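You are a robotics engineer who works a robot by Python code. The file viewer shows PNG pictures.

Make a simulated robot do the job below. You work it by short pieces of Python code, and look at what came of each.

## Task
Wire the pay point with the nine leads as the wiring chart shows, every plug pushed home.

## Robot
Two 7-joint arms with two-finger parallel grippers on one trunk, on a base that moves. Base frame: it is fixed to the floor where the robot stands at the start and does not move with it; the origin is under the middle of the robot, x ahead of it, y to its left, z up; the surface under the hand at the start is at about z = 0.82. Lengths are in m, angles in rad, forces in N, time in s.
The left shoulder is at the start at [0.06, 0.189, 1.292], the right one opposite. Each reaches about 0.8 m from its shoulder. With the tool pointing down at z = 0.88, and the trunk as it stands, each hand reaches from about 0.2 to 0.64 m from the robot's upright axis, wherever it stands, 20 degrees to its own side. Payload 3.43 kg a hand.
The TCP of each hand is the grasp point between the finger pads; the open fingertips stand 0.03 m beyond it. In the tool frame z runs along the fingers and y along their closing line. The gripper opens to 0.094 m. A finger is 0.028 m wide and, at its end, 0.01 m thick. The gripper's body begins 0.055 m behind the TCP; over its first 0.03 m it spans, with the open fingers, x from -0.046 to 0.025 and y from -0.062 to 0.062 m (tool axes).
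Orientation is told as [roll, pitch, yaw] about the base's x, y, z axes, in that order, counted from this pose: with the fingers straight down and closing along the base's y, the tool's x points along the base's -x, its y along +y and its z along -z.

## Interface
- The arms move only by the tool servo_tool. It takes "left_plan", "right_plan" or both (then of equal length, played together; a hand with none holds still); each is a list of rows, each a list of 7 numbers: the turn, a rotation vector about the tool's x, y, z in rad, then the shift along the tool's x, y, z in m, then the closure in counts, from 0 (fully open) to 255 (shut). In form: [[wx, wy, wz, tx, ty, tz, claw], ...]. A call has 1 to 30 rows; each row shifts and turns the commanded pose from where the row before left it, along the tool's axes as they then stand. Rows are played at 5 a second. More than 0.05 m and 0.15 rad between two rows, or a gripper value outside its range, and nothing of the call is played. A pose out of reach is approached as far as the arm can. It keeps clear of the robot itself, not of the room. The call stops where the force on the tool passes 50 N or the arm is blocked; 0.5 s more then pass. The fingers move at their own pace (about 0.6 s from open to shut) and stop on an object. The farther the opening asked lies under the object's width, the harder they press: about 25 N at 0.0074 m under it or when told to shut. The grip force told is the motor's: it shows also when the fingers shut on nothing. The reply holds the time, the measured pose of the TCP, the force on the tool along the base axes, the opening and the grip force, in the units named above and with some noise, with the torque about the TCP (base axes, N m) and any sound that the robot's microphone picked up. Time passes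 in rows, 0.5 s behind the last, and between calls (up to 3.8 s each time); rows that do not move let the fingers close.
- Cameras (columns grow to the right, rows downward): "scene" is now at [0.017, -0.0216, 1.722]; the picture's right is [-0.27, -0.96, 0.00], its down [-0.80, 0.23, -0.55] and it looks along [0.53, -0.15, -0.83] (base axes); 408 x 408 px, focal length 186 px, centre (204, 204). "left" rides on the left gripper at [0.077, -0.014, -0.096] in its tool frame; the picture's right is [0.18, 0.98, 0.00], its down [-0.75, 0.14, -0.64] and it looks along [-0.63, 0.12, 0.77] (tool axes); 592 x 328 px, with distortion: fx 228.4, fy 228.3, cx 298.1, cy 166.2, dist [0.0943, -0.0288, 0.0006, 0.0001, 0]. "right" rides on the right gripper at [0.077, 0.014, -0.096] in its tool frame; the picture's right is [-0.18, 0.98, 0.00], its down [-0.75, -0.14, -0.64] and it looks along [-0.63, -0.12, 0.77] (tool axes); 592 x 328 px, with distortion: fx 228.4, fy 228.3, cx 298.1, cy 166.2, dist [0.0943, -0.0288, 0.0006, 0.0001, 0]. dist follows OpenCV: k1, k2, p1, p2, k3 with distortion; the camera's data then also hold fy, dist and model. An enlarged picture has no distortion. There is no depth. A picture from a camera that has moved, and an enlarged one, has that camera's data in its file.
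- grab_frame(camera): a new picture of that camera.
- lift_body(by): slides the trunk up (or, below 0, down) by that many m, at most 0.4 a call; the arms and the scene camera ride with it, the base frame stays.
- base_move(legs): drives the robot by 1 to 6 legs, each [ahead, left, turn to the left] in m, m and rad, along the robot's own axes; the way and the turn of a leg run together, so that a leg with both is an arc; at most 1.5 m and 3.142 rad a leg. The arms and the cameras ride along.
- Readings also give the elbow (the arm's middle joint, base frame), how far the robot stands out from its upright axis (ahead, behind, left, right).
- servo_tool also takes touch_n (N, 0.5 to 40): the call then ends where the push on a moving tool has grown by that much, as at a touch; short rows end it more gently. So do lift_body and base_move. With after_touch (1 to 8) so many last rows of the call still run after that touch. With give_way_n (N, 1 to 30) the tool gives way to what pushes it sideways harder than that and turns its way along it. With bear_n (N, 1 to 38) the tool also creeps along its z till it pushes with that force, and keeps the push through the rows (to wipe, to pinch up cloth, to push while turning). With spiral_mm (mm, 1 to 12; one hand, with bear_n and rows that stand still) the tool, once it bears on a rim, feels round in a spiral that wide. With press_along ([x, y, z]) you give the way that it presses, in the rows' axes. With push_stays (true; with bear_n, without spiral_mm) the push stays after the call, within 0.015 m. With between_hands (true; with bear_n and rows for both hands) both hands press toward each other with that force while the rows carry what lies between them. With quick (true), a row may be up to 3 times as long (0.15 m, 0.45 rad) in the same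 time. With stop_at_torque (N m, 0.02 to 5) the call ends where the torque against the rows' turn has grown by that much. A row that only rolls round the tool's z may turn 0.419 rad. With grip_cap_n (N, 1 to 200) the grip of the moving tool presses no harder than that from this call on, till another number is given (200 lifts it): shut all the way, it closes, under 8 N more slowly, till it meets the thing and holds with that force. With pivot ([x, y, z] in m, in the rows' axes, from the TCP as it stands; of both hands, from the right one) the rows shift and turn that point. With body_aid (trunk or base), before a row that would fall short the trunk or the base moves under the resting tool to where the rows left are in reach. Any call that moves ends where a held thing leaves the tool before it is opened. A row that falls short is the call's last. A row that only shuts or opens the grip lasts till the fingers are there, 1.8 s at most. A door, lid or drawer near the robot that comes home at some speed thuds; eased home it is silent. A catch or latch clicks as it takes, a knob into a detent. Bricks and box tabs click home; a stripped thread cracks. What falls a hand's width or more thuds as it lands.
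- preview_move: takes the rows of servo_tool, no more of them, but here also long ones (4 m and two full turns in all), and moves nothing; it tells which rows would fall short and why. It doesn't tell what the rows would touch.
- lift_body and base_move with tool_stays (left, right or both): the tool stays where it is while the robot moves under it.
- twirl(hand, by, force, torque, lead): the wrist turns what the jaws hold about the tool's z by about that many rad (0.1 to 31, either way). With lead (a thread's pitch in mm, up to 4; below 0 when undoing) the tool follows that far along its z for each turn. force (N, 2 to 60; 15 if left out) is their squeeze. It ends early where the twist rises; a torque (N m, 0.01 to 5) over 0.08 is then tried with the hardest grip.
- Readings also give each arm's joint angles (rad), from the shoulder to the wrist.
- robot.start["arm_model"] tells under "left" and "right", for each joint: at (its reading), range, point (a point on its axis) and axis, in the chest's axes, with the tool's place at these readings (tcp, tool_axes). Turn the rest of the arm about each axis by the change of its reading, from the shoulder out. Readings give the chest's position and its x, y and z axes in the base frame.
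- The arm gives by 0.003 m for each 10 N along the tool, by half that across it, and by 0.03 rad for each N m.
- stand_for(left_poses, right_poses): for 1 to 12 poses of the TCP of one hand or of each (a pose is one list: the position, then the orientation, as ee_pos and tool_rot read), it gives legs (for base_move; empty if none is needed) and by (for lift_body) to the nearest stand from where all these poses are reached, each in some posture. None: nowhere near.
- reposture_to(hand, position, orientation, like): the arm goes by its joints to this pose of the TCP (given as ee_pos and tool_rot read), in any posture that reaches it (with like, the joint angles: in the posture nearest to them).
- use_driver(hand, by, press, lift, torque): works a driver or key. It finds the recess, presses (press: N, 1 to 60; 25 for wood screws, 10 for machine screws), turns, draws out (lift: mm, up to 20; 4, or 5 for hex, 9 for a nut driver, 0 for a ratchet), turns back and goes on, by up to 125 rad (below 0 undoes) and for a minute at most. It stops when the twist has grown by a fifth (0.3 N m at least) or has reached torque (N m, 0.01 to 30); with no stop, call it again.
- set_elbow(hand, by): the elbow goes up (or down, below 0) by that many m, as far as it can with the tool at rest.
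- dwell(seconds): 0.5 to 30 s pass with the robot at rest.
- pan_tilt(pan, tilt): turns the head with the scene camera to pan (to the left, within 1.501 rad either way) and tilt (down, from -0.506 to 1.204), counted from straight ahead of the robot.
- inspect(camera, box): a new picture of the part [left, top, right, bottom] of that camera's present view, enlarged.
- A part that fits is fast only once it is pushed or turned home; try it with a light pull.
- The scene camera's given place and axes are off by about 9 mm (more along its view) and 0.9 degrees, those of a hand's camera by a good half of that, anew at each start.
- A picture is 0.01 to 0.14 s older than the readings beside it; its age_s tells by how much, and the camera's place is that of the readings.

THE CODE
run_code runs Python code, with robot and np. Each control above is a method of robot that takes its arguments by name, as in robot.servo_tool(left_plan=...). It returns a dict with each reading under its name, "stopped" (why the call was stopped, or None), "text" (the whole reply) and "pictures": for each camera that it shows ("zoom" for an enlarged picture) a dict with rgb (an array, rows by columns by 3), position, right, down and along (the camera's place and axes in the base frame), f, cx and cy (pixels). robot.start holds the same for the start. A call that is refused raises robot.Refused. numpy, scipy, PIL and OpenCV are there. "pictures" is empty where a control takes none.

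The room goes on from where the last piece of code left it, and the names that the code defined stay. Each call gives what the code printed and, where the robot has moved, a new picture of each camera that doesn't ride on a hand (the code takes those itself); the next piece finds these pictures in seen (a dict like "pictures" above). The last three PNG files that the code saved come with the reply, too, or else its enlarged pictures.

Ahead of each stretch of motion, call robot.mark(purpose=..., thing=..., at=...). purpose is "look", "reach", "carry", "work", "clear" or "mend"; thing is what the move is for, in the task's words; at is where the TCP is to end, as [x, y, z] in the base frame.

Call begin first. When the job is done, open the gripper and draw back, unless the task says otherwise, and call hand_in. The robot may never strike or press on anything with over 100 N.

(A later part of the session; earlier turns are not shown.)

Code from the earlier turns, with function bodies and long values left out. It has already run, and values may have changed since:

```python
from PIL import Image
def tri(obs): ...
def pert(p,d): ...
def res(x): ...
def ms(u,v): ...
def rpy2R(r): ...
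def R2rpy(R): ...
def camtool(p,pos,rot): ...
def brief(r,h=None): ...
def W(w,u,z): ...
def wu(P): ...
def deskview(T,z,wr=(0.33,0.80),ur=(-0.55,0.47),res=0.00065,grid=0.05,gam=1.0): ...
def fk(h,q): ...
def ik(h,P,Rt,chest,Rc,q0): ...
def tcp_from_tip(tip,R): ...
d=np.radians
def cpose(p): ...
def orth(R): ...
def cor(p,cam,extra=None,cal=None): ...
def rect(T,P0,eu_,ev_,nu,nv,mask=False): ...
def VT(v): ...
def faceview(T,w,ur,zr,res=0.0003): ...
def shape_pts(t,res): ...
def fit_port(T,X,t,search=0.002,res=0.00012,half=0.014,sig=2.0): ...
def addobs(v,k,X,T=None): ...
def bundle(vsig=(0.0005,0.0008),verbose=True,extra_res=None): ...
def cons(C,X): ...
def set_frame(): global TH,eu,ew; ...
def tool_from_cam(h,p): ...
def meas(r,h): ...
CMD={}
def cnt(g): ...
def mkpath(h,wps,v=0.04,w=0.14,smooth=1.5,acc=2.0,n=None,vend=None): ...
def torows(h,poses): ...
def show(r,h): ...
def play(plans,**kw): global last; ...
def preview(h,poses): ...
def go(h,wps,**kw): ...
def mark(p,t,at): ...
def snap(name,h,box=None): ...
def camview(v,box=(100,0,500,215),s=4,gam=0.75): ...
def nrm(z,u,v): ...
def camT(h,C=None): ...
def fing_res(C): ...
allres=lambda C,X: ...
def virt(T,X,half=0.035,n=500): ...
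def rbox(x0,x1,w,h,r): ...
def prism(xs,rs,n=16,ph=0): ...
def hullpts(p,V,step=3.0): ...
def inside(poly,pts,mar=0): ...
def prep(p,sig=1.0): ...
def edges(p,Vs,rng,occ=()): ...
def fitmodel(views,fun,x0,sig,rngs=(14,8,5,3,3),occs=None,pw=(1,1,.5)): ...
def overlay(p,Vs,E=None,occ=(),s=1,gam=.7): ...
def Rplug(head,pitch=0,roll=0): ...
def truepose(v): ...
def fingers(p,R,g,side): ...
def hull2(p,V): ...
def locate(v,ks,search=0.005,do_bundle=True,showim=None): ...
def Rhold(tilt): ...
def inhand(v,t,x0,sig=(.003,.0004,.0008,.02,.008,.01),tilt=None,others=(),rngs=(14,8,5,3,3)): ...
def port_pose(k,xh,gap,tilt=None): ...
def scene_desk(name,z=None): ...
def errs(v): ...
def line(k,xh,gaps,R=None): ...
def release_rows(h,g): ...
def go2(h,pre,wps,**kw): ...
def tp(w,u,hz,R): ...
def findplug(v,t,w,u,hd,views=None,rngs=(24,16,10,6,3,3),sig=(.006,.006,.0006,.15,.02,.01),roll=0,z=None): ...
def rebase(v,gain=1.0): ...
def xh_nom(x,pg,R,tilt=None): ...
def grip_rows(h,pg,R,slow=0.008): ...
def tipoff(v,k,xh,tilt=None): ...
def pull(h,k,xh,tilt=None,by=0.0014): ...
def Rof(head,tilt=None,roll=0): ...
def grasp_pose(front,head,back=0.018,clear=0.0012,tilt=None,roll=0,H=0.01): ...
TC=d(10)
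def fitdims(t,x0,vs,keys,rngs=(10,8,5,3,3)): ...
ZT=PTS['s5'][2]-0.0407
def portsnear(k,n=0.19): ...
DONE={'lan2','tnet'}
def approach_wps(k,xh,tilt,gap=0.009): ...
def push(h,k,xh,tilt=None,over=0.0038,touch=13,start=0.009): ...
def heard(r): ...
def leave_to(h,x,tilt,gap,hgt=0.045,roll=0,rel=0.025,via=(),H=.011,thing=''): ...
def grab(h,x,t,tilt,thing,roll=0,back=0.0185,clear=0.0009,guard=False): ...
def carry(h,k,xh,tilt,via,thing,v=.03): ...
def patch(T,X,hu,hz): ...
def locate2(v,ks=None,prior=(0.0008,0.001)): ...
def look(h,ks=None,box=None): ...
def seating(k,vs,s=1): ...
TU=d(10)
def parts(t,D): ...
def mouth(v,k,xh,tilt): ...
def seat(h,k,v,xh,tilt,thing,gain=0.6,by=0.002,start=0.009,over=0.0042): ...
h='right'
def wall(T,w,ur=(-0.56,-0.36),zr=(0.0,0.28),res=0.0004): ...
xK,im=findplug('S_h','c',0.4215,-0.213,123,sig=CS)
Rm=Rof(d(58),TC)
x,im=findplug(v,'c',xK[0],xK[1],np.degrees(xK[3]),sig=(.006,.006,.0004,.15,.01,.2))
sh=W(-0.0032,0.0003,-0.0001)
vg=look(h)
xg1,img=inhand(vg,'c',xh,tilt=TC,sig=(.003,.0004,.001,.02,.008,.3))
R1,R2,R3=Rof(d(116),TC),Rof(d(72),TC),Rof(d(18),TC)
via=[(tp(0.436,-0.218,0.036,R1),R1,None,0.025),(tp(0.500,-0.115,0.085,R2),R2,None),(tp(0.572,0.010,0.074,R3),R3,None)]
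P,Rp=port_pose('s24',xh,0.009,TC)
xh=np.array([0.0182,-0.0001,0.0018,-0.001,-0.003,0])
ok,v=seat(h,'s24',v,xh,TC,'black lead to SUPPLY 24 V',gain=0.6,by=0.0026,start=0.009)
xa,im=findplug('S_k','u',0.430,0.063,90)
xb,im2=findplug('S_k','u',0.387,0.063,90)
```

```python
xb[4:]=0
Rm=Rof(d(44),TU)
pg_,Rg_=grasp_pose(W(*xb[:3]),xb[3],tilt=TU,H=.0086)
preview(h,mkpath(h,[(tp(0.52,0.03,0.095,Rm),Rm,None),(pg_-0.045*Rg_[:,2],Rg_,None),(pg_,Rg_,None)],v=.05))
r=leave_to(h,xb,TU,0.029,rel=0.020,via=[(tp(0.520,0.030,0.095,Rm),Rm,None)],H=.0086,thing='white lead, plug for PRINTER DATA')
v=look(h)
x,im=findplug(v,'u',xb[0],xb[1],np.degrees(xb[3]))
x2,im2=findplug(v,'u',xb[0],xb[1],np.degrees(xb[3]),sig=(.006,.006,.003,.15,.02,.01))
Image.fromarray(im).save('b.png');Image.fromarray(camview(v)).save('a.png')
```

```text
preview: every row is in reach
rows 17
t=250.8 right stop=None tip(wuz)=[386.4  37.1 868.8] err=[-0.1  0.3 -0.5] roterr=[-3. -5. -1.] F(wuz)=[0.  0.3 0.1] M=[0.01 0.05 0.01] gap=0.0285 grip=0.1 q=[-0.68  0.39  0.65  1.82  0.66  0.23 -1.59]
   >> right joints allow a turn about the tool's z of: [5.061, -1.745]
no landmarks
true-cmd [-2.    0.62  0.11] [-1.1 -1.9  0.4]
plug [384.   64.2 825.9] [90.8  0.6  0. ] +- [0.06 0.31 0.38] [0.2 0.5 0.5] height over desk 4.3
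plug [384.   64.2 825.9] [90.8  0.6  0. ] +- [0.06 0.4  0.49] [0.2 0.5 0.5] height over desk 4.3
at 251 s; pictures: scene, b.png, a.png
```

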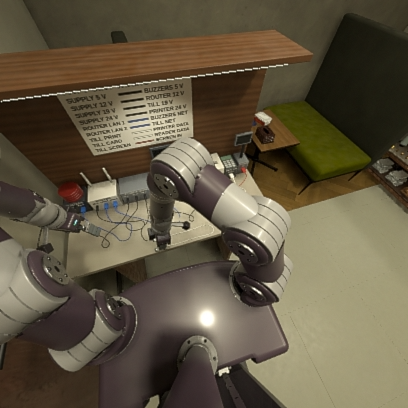

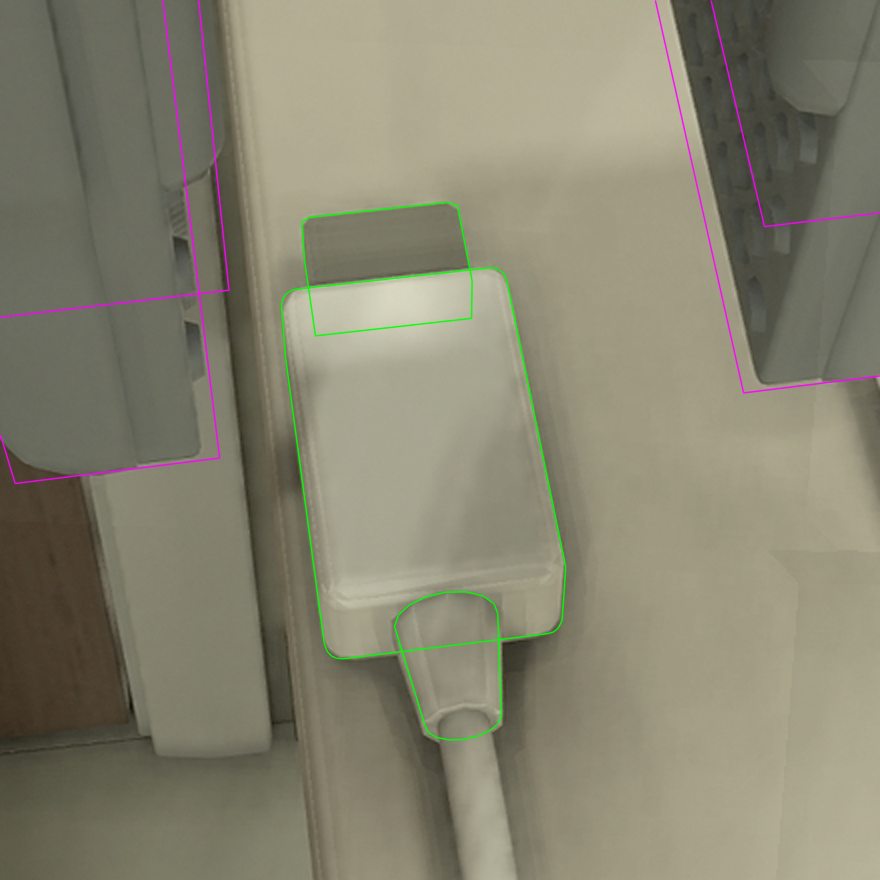

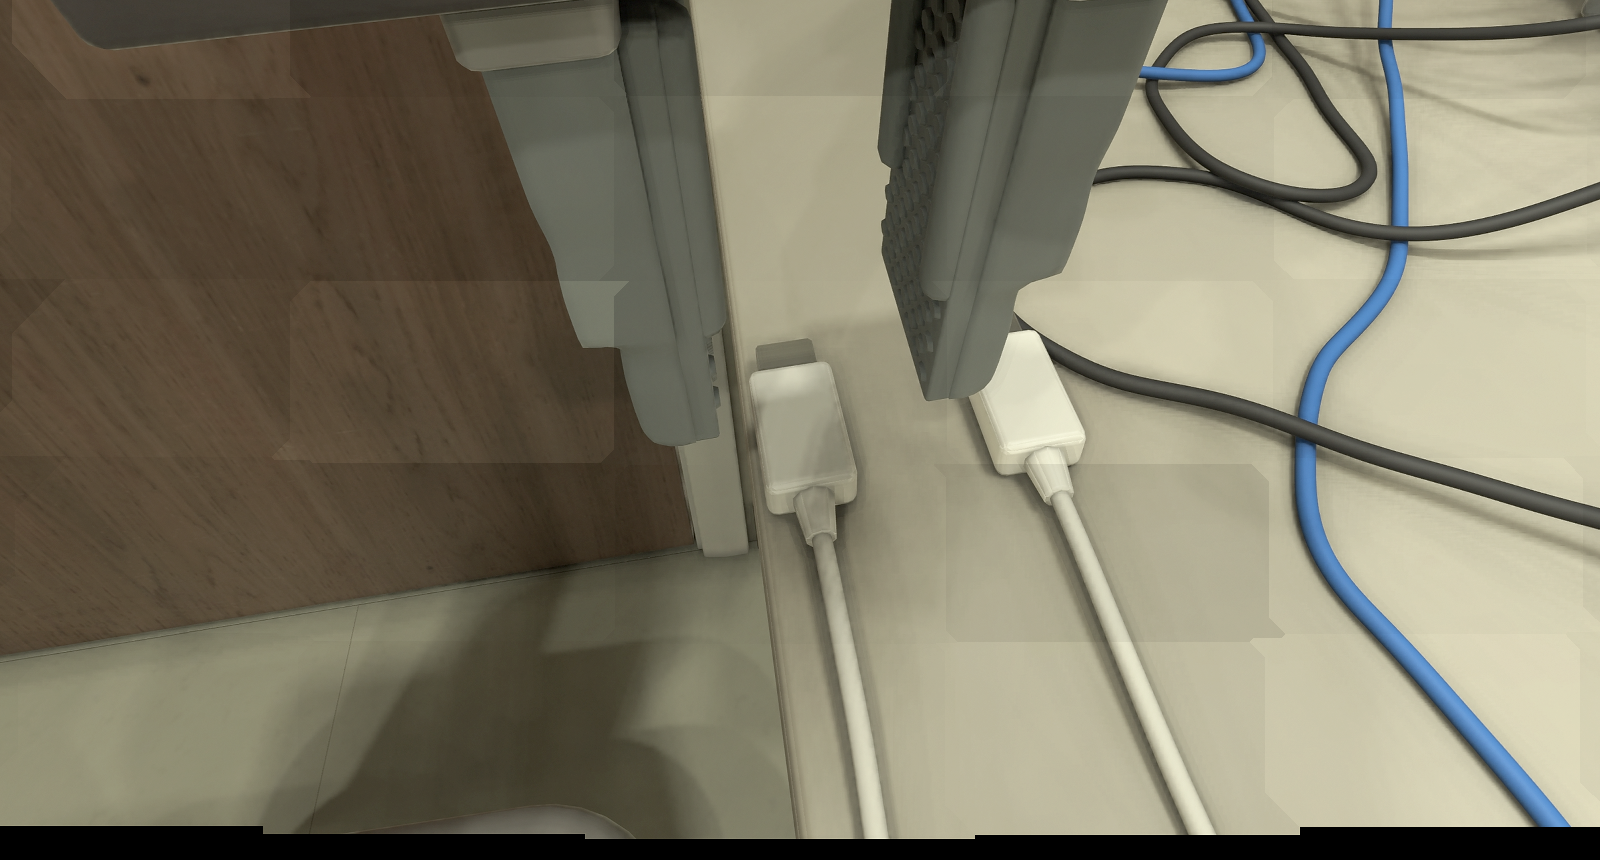

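```python
sh=W(-0.0019,0.0004,0.0003)
CMD[h]=(CMD[h][0]+sh,CMD[h][1])
pg,Rg,xh=grab(h,x,'u',TU,'white lead, plug for PRINTER DATA',clear=0.0010,guard=True)
vg=look(h);xg1,img=inhand(vg,'u',xh,tilt=TU);print(xh*1000)
CMD[h]=(CMD[h][0]-sh,CMD[h][1])
xh=np.array([xg1[0]+0.0004,0.0001,xg1[2]-0.0004,0.003,0,0])
R1,R2,R3,R4=Rof(d(89),TU),Rof(d(64),TU),Rof(d(28),TU),Rof(d(4),TU)
via=[(tp(0.391,0.040,0.040,R1),R1,None,0.025),(tp(0.460,-0.020,0.110,R2),R2,None),(tp(0.545,-0.170,0.122,R3),R3,None),(tp(0.578,-0.286,0.084,R4),R4,None)]
P,Rp=port_pose('pdata',xh,0.009,TU)
preview(h,mkpath(h,via+[(P,Rp,None)],v=.05))
Image.fromarray(img).save('b.png');Image.fromarray(camview(vg)).save('a.png')
if abs(xg1[2]-0.001)<0.0018 and abs(xg1[0]-0.018)<0.003 and abs(xg1[3])<0.04:
    r=carry(h,'pdata',xh,TU,via,'white lead to PRINTER DATA',v=.038)
    v=look(h)
    xh2,im=inhand(v,'u',xg1,tilt=TU,rngs=(7,5,3,3),sig=(.0015,.0004,.0007,.015,.008,.01));e=tipoff(v,'pdata',xh2,TU)
    Image.fromarray(np.hstack([img,im])).save('b.png');Image.fromarray(mouth(v,'pdata',xh2,TU)).save('a.png');Image.fromarray(scene_desk('S_l')).save('c.png')
```

```text
t=253.8 right stop=None tip(wuz)=[386.6  44.9 824.1] err=[ 2.2 -0.6 -0.9] roterr=[-5. -2.  1.] F(wuz)=[-0.4  0.1  0.5] M=[ 0.    0.   -0.04] gap=0.0285 grip=0.0 q=[-0.7   0.46  0.8   1.64  0.79  0.19 -1.7 ]
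   >> right joints allow a turn about the tool's z of: [5.585, -1.745]
t=254.4 right stop=None tip(wuz)=[384.7  45.6 823.3] err=[ 0.4  0.1 -1.7] roterr=[-6.  1. -0.] F(wuz)=[-0.2 -0.2  1.1] M=[0.04 0.03 0.  ] gap=0.0160 grip=25.0 q=[-0.7   0.46  0.8   1.64  0.79  0.19 -1.69]
   >> right joints allow a turn about the tool's z of: [5.585, -1.745]
no landmarks
true-cmd [ 0.61  1.14 -0.14] [-3.9 -1.1  0.4]
inhand [ 17.36   0.12   1.62 -15.54  -2.32   0.4 ] +- [ 0.53  0.13  0.47 12.38  3.63  8.44] front [384.6  64.  826.5]
[18.5         0.          0.86006904  0.          0.          0.        ]
preview: every row is in reach
t=259.2 right stop=None tip(wuz)=[ 615.1 -300.5  860. ] err=[ 1.4  0.4 -1. ] roterr=[-4. -4.  1.] F(wuz)=[-0.9  0.4 -0.6] M=[ 0.   -0.02 -0.01] gap=0.0161 grip=25.3 q=[ 0.19  0.86  0.24  1.46  0.1   0.41 -0.31]
   >> right joints allow a turn about the tool's z of: [3.316, -2.618]
landmarks tcard tscr tscr p24 rdata rdata scr scr rms 0.05 max 0.09 mm extra [-0.58  1.83  0.16 -0.16  0.84  0.3 ]
true-cmd [ 1.04 -0.13  0.18] [-1.  -1.8  0.6]
inhand [17.51  0.19  1.4  -3.57  4.16 -1.46] +- [ 0.44  0.11  0.4  10.1   3.41  8.59] front [ 632.2 -300.8  862.6]
plug tip - port (mm) [-8.16 -0.01  0.47] angles [-0.14 -0.48  0.27]
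at 259 s; pictures: scene, b.png, a.png, c.png
```

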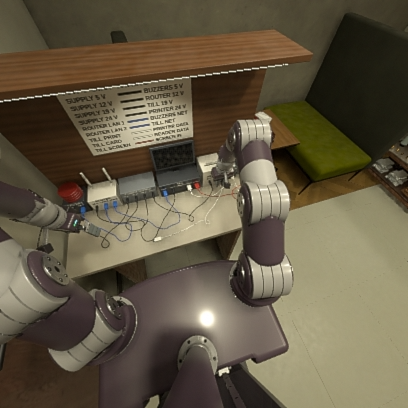

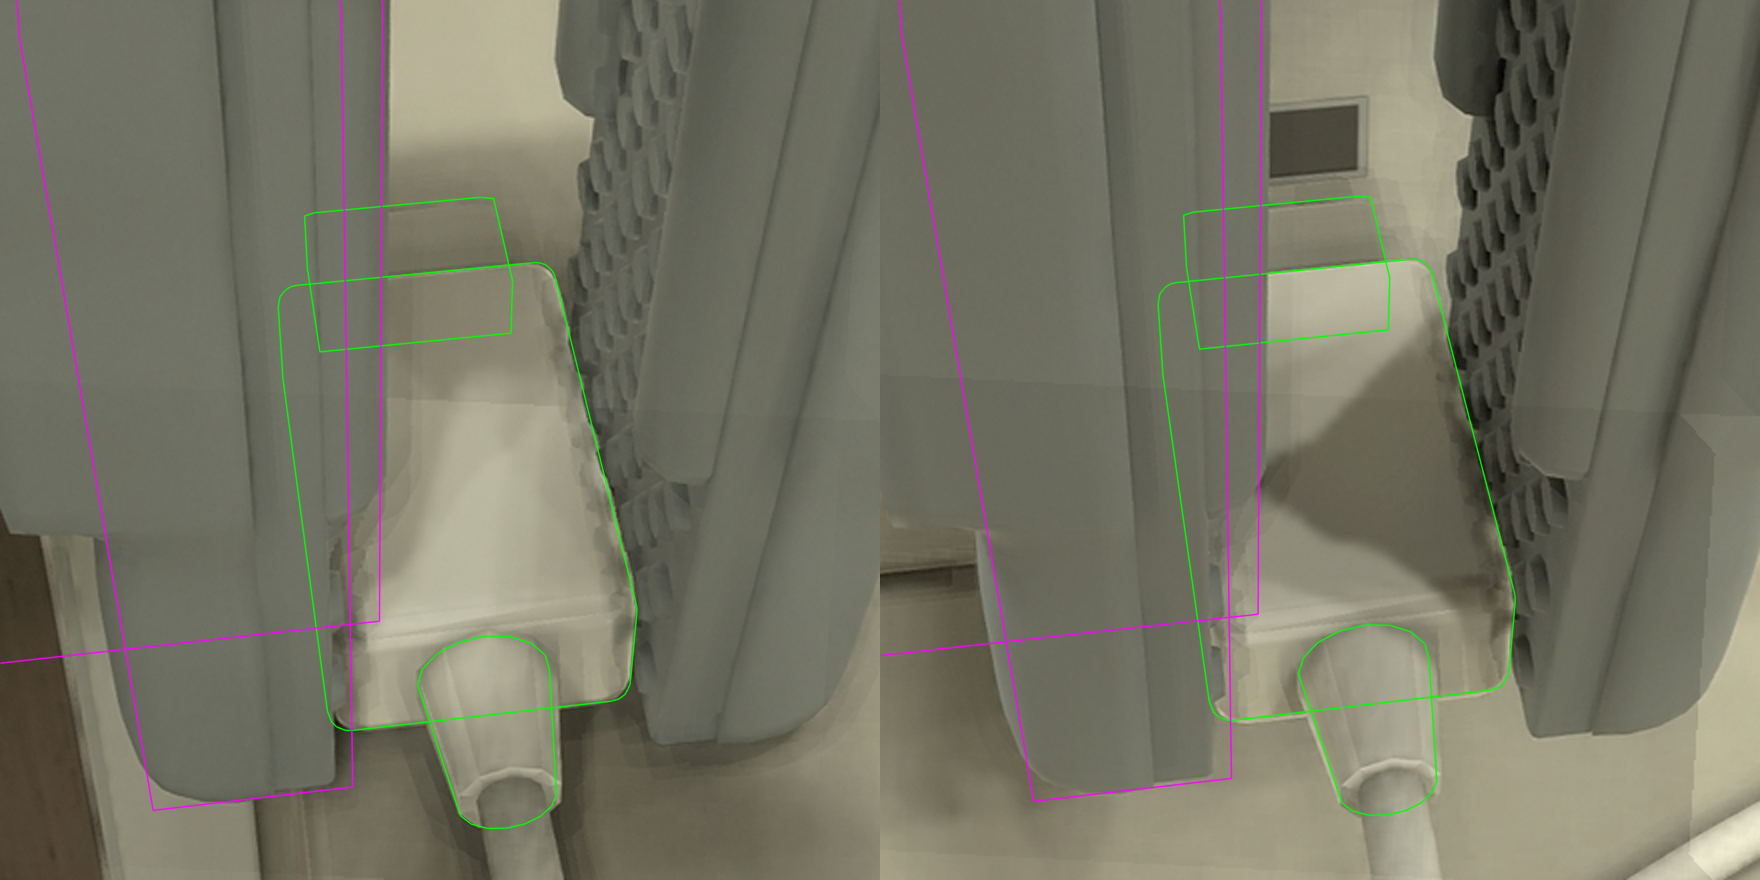

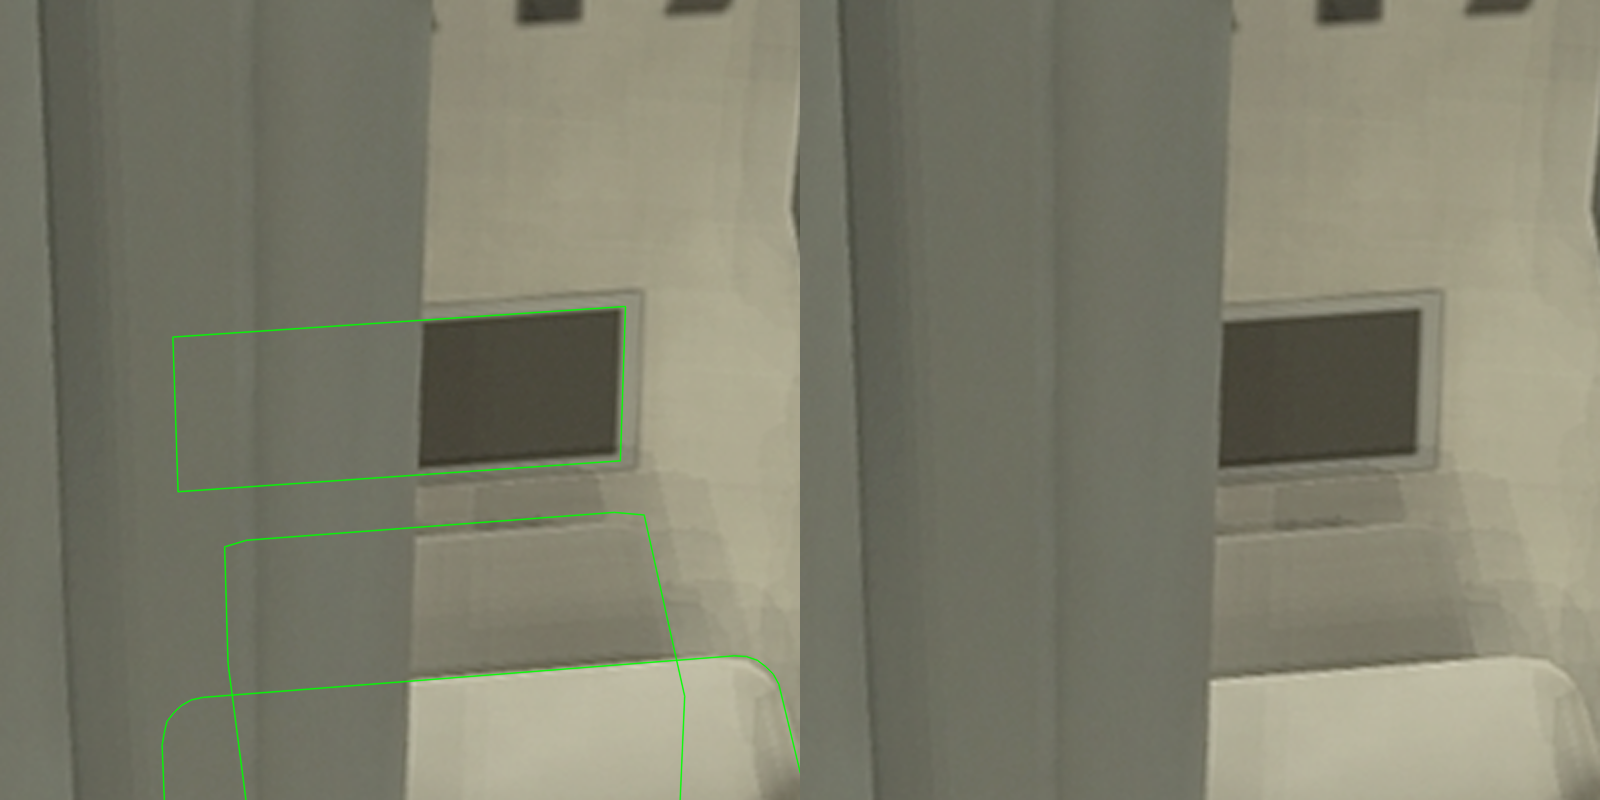

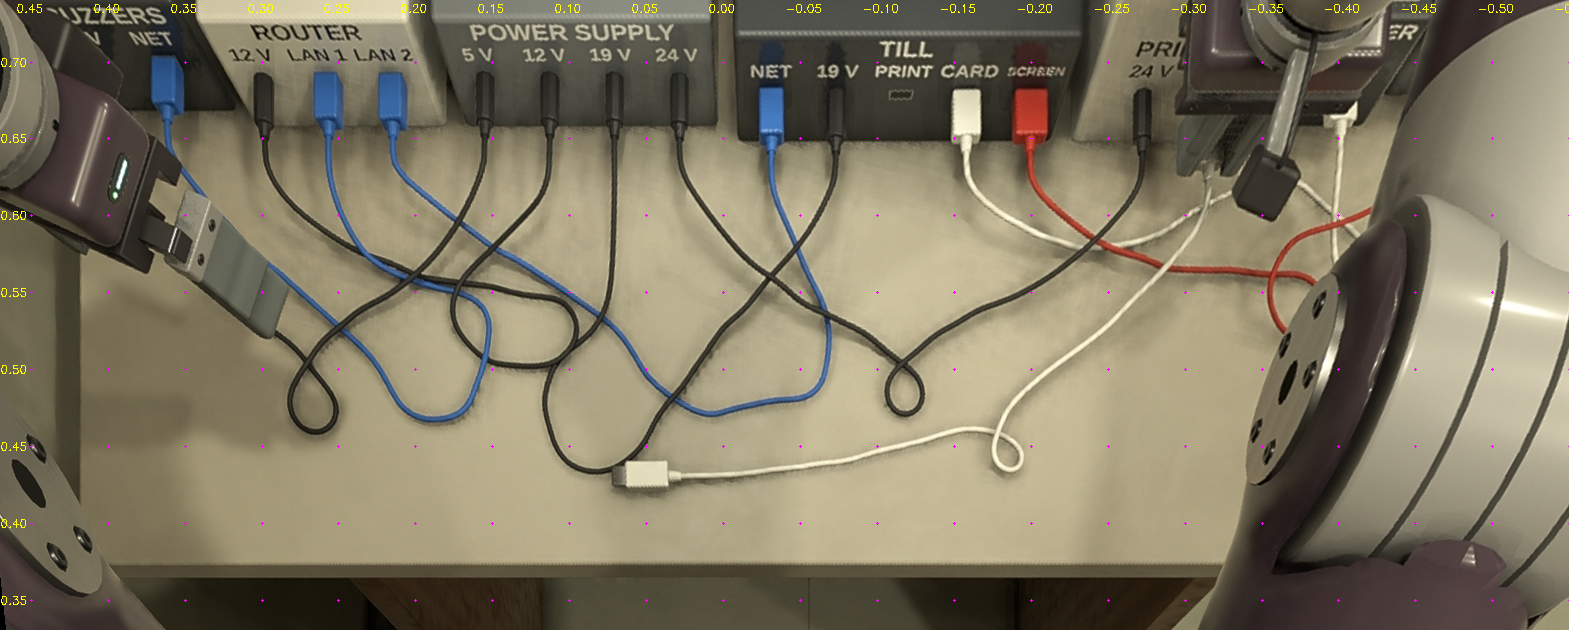

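```python
xh=np.array([0.0179,0.0002,0.0009,0.0,0.001,0])
ok,v=seat(h,'pdata',v,xh,TU,'white lead to PRINTER DATA',gain=0.6,by=0.0026,start=0.009)
print(ok,DONE)
Image.fromarray(scene_desk('S_m')).save('c.png')
xa,im=findplug('S_m','u',0.430,0.063,90)
im2=deskview(VT('S_m'),ZT+.002,(0.40,0.50),(0.0,0.12),0.000125,0.01)
Image.fromarray(im2).save('b.png')
```

```text
true-cmd [ 1.04 -0.13  0.18] [-1.  -1.8  0.6]
t=262.0 right stop=None tip(wuz)=[ 630.  -300.1  860.3] err=[-4.7  0.8 -1. ] roterr=[1. 5. 1.] F(wuz)=[-8.3  0.1  0.1] M=[ 0.01  0.19 -0.02] gap=0.0161 grip=24.7 q=[ 0.18  0.92  0.2   1.37  0.08  0.49 -0.28]
   >> right joints allow a turn about the tool's z of: [3.316, -2.618] | heard: snap
landmarks tscr tscr p24 rdata rdata scr scr rms 0.04 max 0.07 mm extra [-1.88  2.47  0.02 -0.15  0.07  1.11]
true-cmd [-3.46 -0.04  0.04] [0.6 7.6 0.6]
plug tip - port (mm) [ 8.67 -0.01 -0.2 ] angles [0.04 0.43 0.03]
t=262.8 right stop=None tip(wuz)=[ 630.  -300.1  860.1] err=[ 1.4  0.8 -1.3] roterr=[-1. -6.  3.] F(wuz)=[ 5.2  0.1 -3.2] M=[ 0.01 -0.06  0.03] gap=0.0161 grip=25.3 q=[ 0.18  0.9   0.21  1.39  0.09  0.46 -0.29]
   >> right joints allow a turn about the tool's z of: [3.316, -2.618]
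mean force None
True {'lan2', 'pdata', 'b5', 's5', 's12', 'tcard', 'lan1', 'bnet', 'tnet', 's19', 'rdata', 't19', 'scr', 'p24', 'r12', 's24', 'tscr'}
plug [429.9  63.7 825.9] [90.6 -0.7 -0. ] +- [0.28 0.1  0.58] [0.5 1.  0.6] height over desk 4.3
at 263 s; pictures: scene, a.png, c.png, b.png
```

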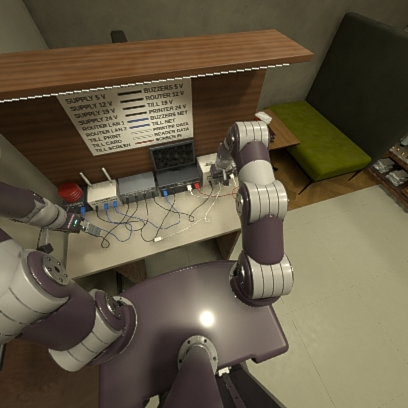

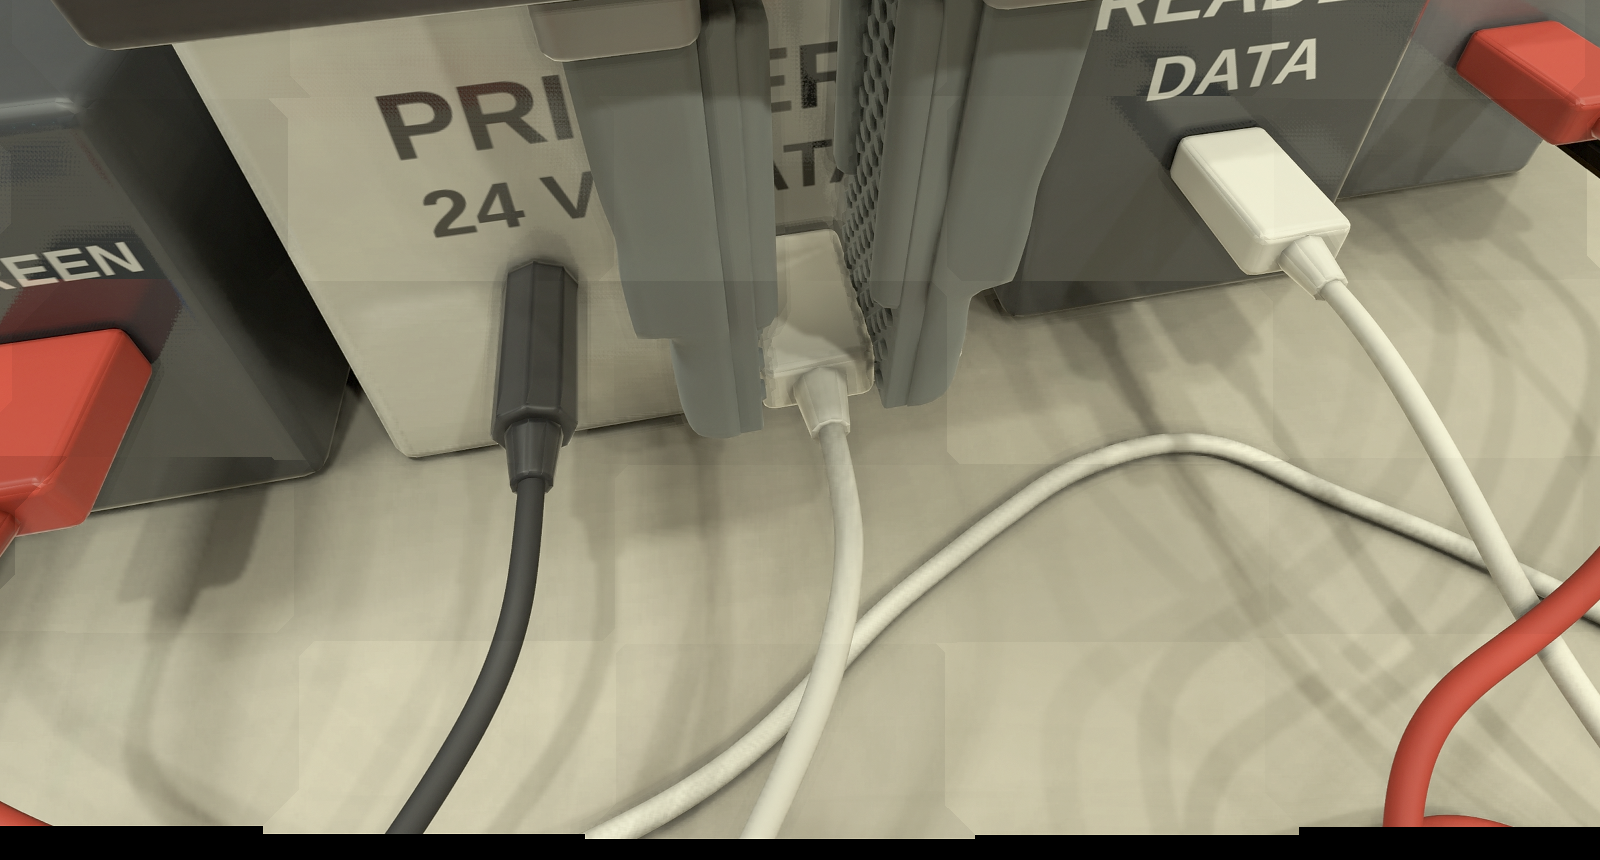

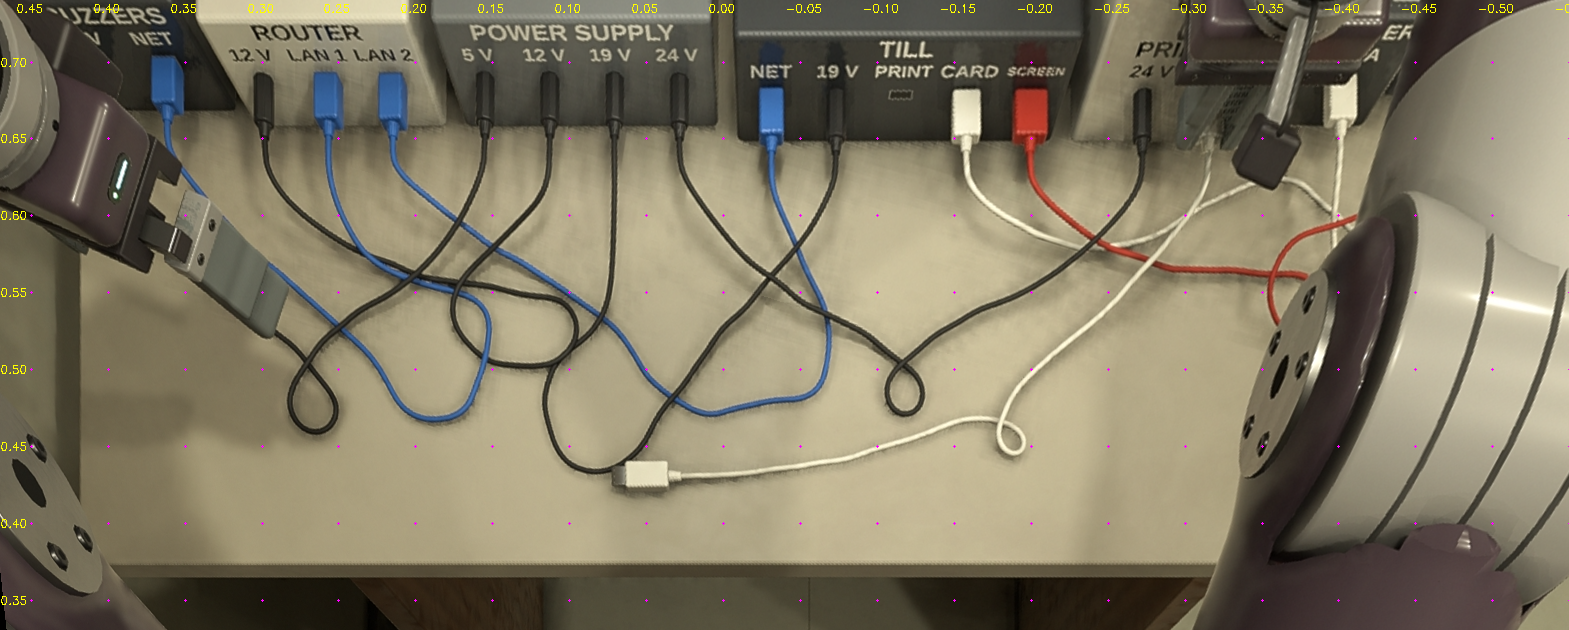

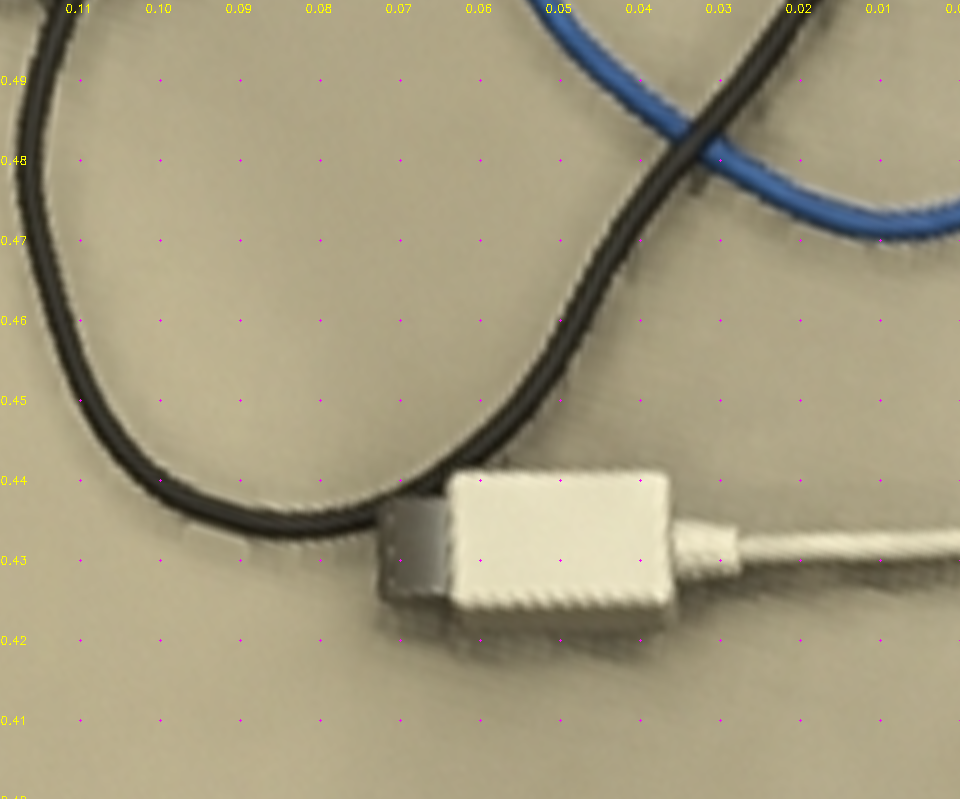

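```python
xa[4:]=0;xs=xa.copy();xs[1]-=0.002
Rm=Rof(d(45),TU)
r=leave_to(h,xs,TU,0.026,rel=0.026,via=[(tp(0.530,-0.140,0.100,Rm),Rm,None)],H=.0086,thing='white lead, plug for TILL PRINT')
v=look(h)
x,im=findplug(v,'u',xa[0],xa[1],np.degrees(xa[3]))
Image.fromarray(im).save('b.png');Image.fromarray(camview(v)).save('a.png')
```

```text
rows 17
t=268.2 right stop=None tip(wuz)=[430.3  36.5 869.5] err=[0.1 0.8 0.2] roterr=[-3.  3. -3.] F(wuz)=[ 0.7  1.  -0.1] M=[-0.02 -0.01  0.05] gap=0.0260 grip=0.0 q=[-0.6   0.5   0.54  1.73  0.49  0.31 -1.48]
   >> right joints allow a turn about the tool's z of: [4.538, -1.571]
no landmarks
true-cmd [-1.03  0.04 -0.4 ] [-4.1  0.9 -4.6]
plug [428.4  62.9 824.9] [90.1  1.2 -0.4] +- [0.05 0.31 0.38] [0.2 0.4 0.4] height over desk 3.3
at 268 s; pictures: scene, b.png, a.png
```

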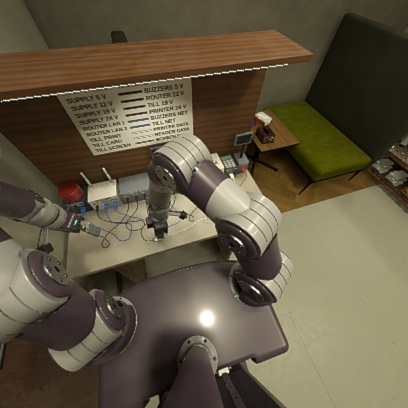

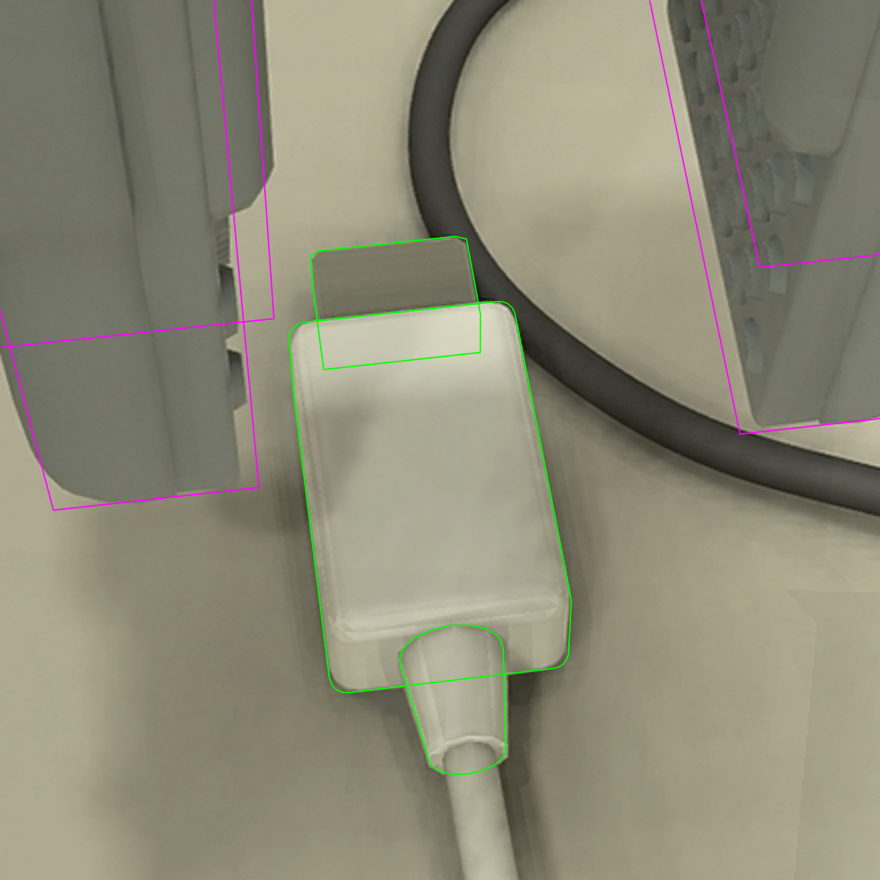

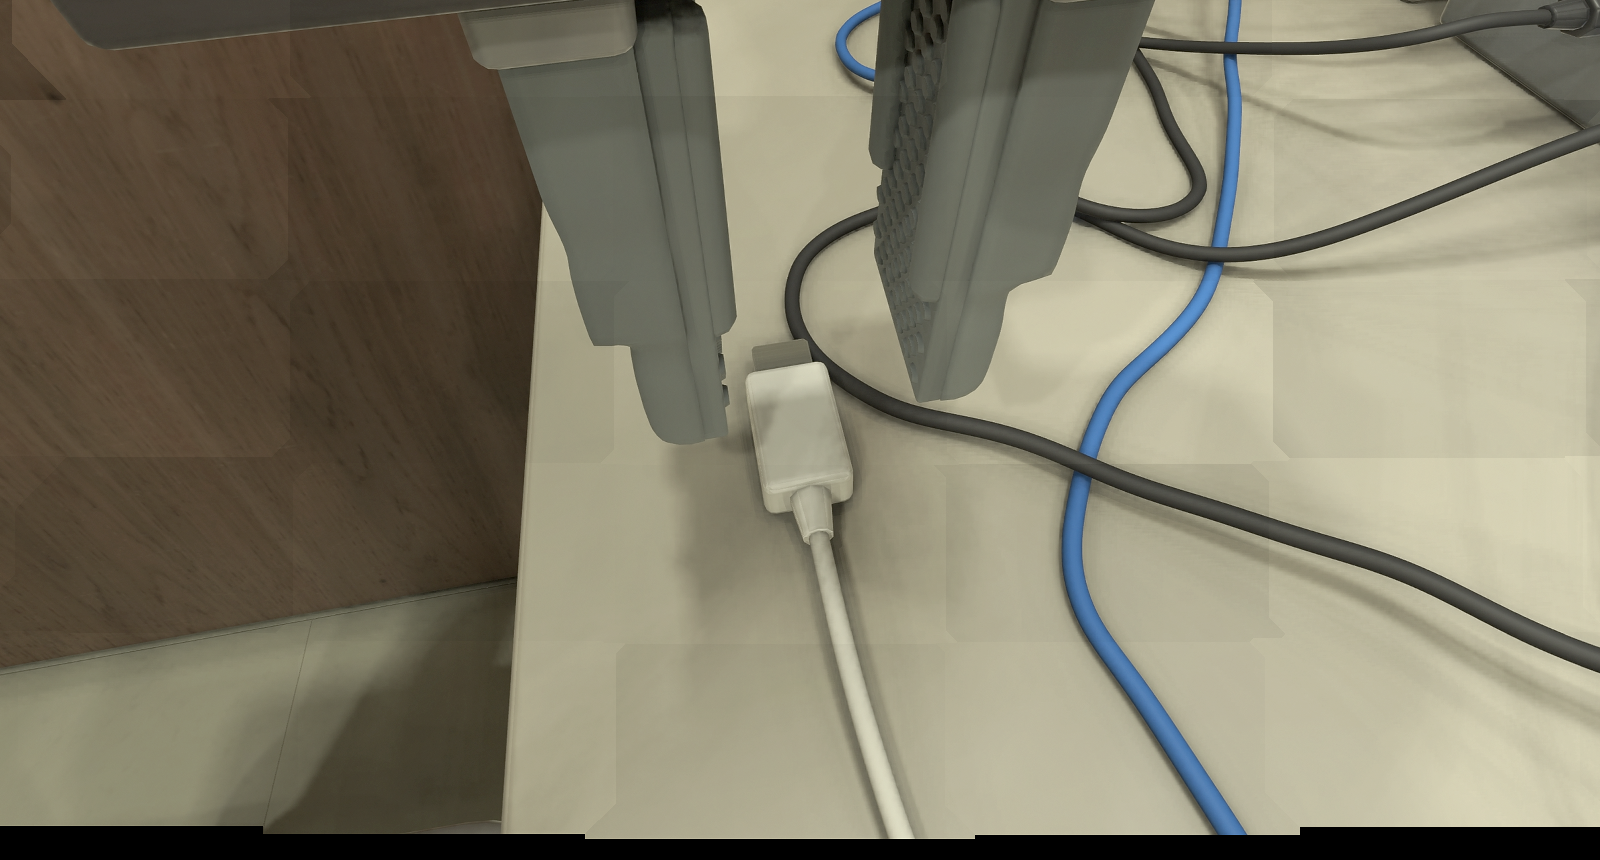

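```python
sh=W(-0.0011,-0.0004,0.0)
CMD[h]=(CMD[h][0]+sh,CMD[h][1])
pg,Rg,xh=grab(h,x,'u',TU,'white lead, plug for TILL PRINT',back=0.0203,clear=0.0009,guard=True)
vg=look(h);xh[2]=0.0007;xg1,img=inhand(vg,'u',xh,tilt=TU);print(xh*1000)
CMD[h]=(CMD[h][0]-sh,CMD[h][1])
Image.fromarray(img).save('b.png');Image.fromarray(camview(vg)).save('a.png')
```

```text
t=270.5 right stop=None tip(wuz)=[429.9  44.2 822.9] err=[ 1.5  1.8 -2. ] roterr=[-3.  3.  6.] F(wuz)=[ 0.3 -0.   1.1] M=[-0.01 -0.01 -0.02] gap=0.0260 grip=0.0 q=[-0.62  0.6   0.63  1.61  0.61  0.25 -1.58]
   >> right joints allow a turn about the tool's z of: [4.887, -1.571]
t=271.3 right stop=None tip(wuz)=[429.6  44.1 823.4] err=[ 1.1  1.5 -1.6] roterr=[ 1.  2. -0.] F(wuz)=[ 0.3 -0.8  0.1] M=[0.   0.03 0.03] gap=0.0162 grip=25.3 q=[-0.62  0.6   0.64  1.61  0.63  0.25 -1.59]
   >> right joints allow a turn about the tool's z of: [4.887, -1.571]
no landmarks
true-cmd [-0.47  0.38 -1.58] [-0.8  1.  -0.9]
inhand [19.96  0.    1.21 -9.34 -6.81  0.1 ] +- [ 0.56  0.12  0.48 11.92  3.67  8.34] front [428.   62.9 824.6]
[20.3  0.   0.7  0.   0.   0. ]
at 271 s; pictures: scene, b.png, a.png
```

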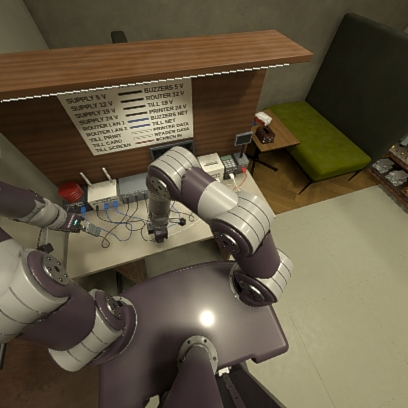

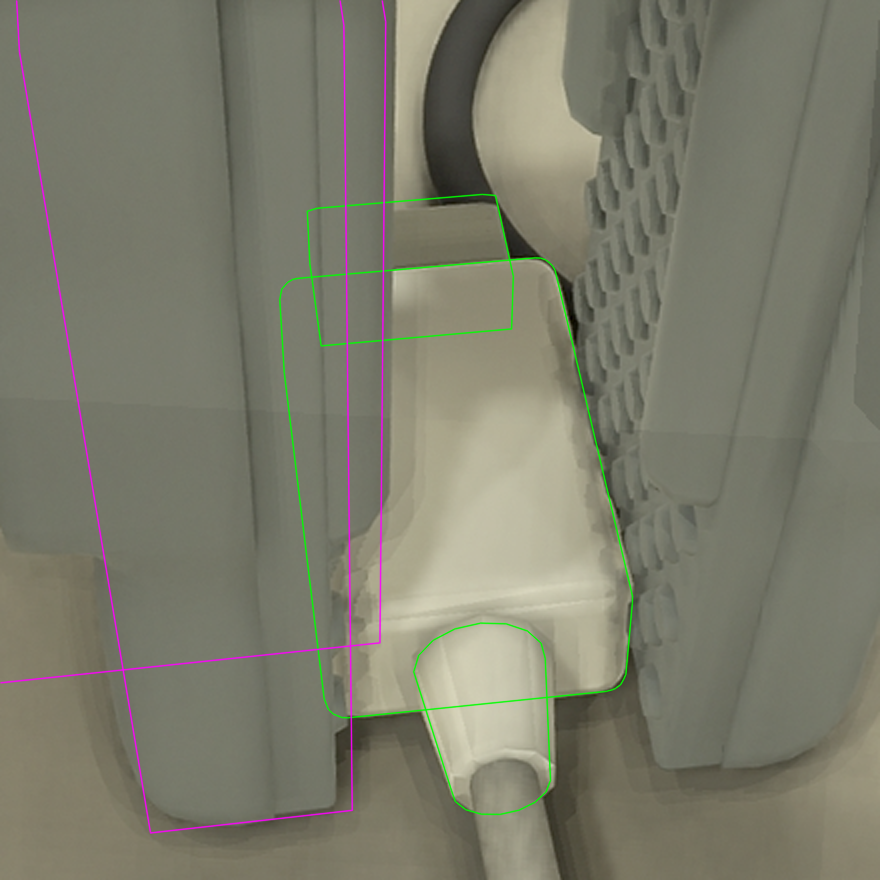

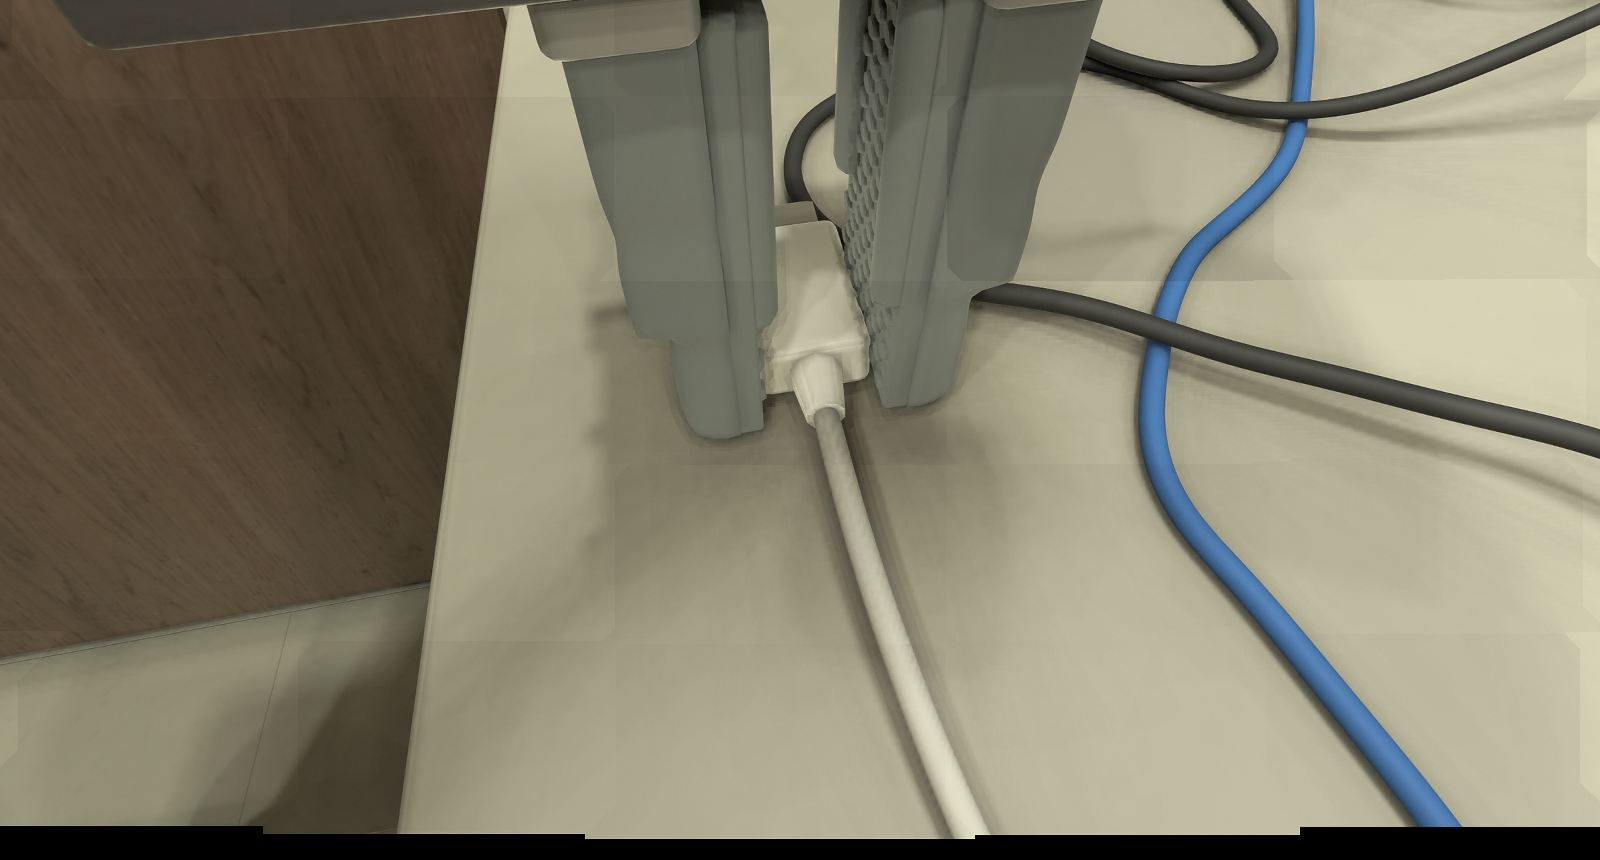

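```python
xh=np.array([0.0203,0.0001,0.0007,0.0,-0.002,0])
R1,R2,R3=Rof(d(88),TU),Rof(d(52),TU),Rof(d(8),TU)
via=[(tp(0.431,0.038,0.038,R1),R1,None,0.025),(tp(0.505,-0.030,0.100,R2),R2,None),(tp(0.566,-0.104,0.076,R3),R3,None)]
r=carry(h,'tprint',xh,TU,via,'white lead to TILL PRINT',v=.035)
v=look(h)
xh2,im=inhand(v,'u',xg1,tilt=TU,rngs=(7,5,3,3),sig=(.0015,.0004,.0007,.015,.008,.01));e=tipoff(v,'tprint',xh2,TU)
Image.fromarray(np.hstack([img,im])).save('b.png');Image.fromarray(mouth(v,'tprint',xh2,TU)).save('a.png');Image.fromarray(scene_desk('S_n')).save('c.png')
```

```text
t=275.3 right stop=None tip(wuz)=[ 609.9 -110.1  861.4] err=[-1.1  1.2 -0.2] roterr=[-1. -1.  2.] F(wuz)=[ 1.   0.1 -0.1] M=[0.01 0.03 0.03] gap=0.0162 grip=24.8 q=[-0.23  0.83  0.26  1.47 -0.09  0.4   0.27]
   >> right joints allow a turn about the tool's z of: [2.618, -3.316]
landmarks s24 s24 tnet tnet t19 tscr tscr p24 p24 pdata pdata rms 0.04 max 0.09 mm extra [-0.77  0.92 -0.03 -0.27 -1.74  0.54]
true-cmd [-0.94 -0.24  0.77] [ 0.3 -1.4  1.9]
inhand [ 19.64   0.17   1.48 -10.08  -2.43  -2.  ] +- [ 0.45  0.11  0.39 10.19  3.36  8.27] front [ 629.7 -111.3  863.8]
plug tip - port (mm) [-10.56  -0.1    1.69] angles [-0.1  -0.66  0.08]
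at 275 s; pictures: scene, b.png, a.png, c.png
```

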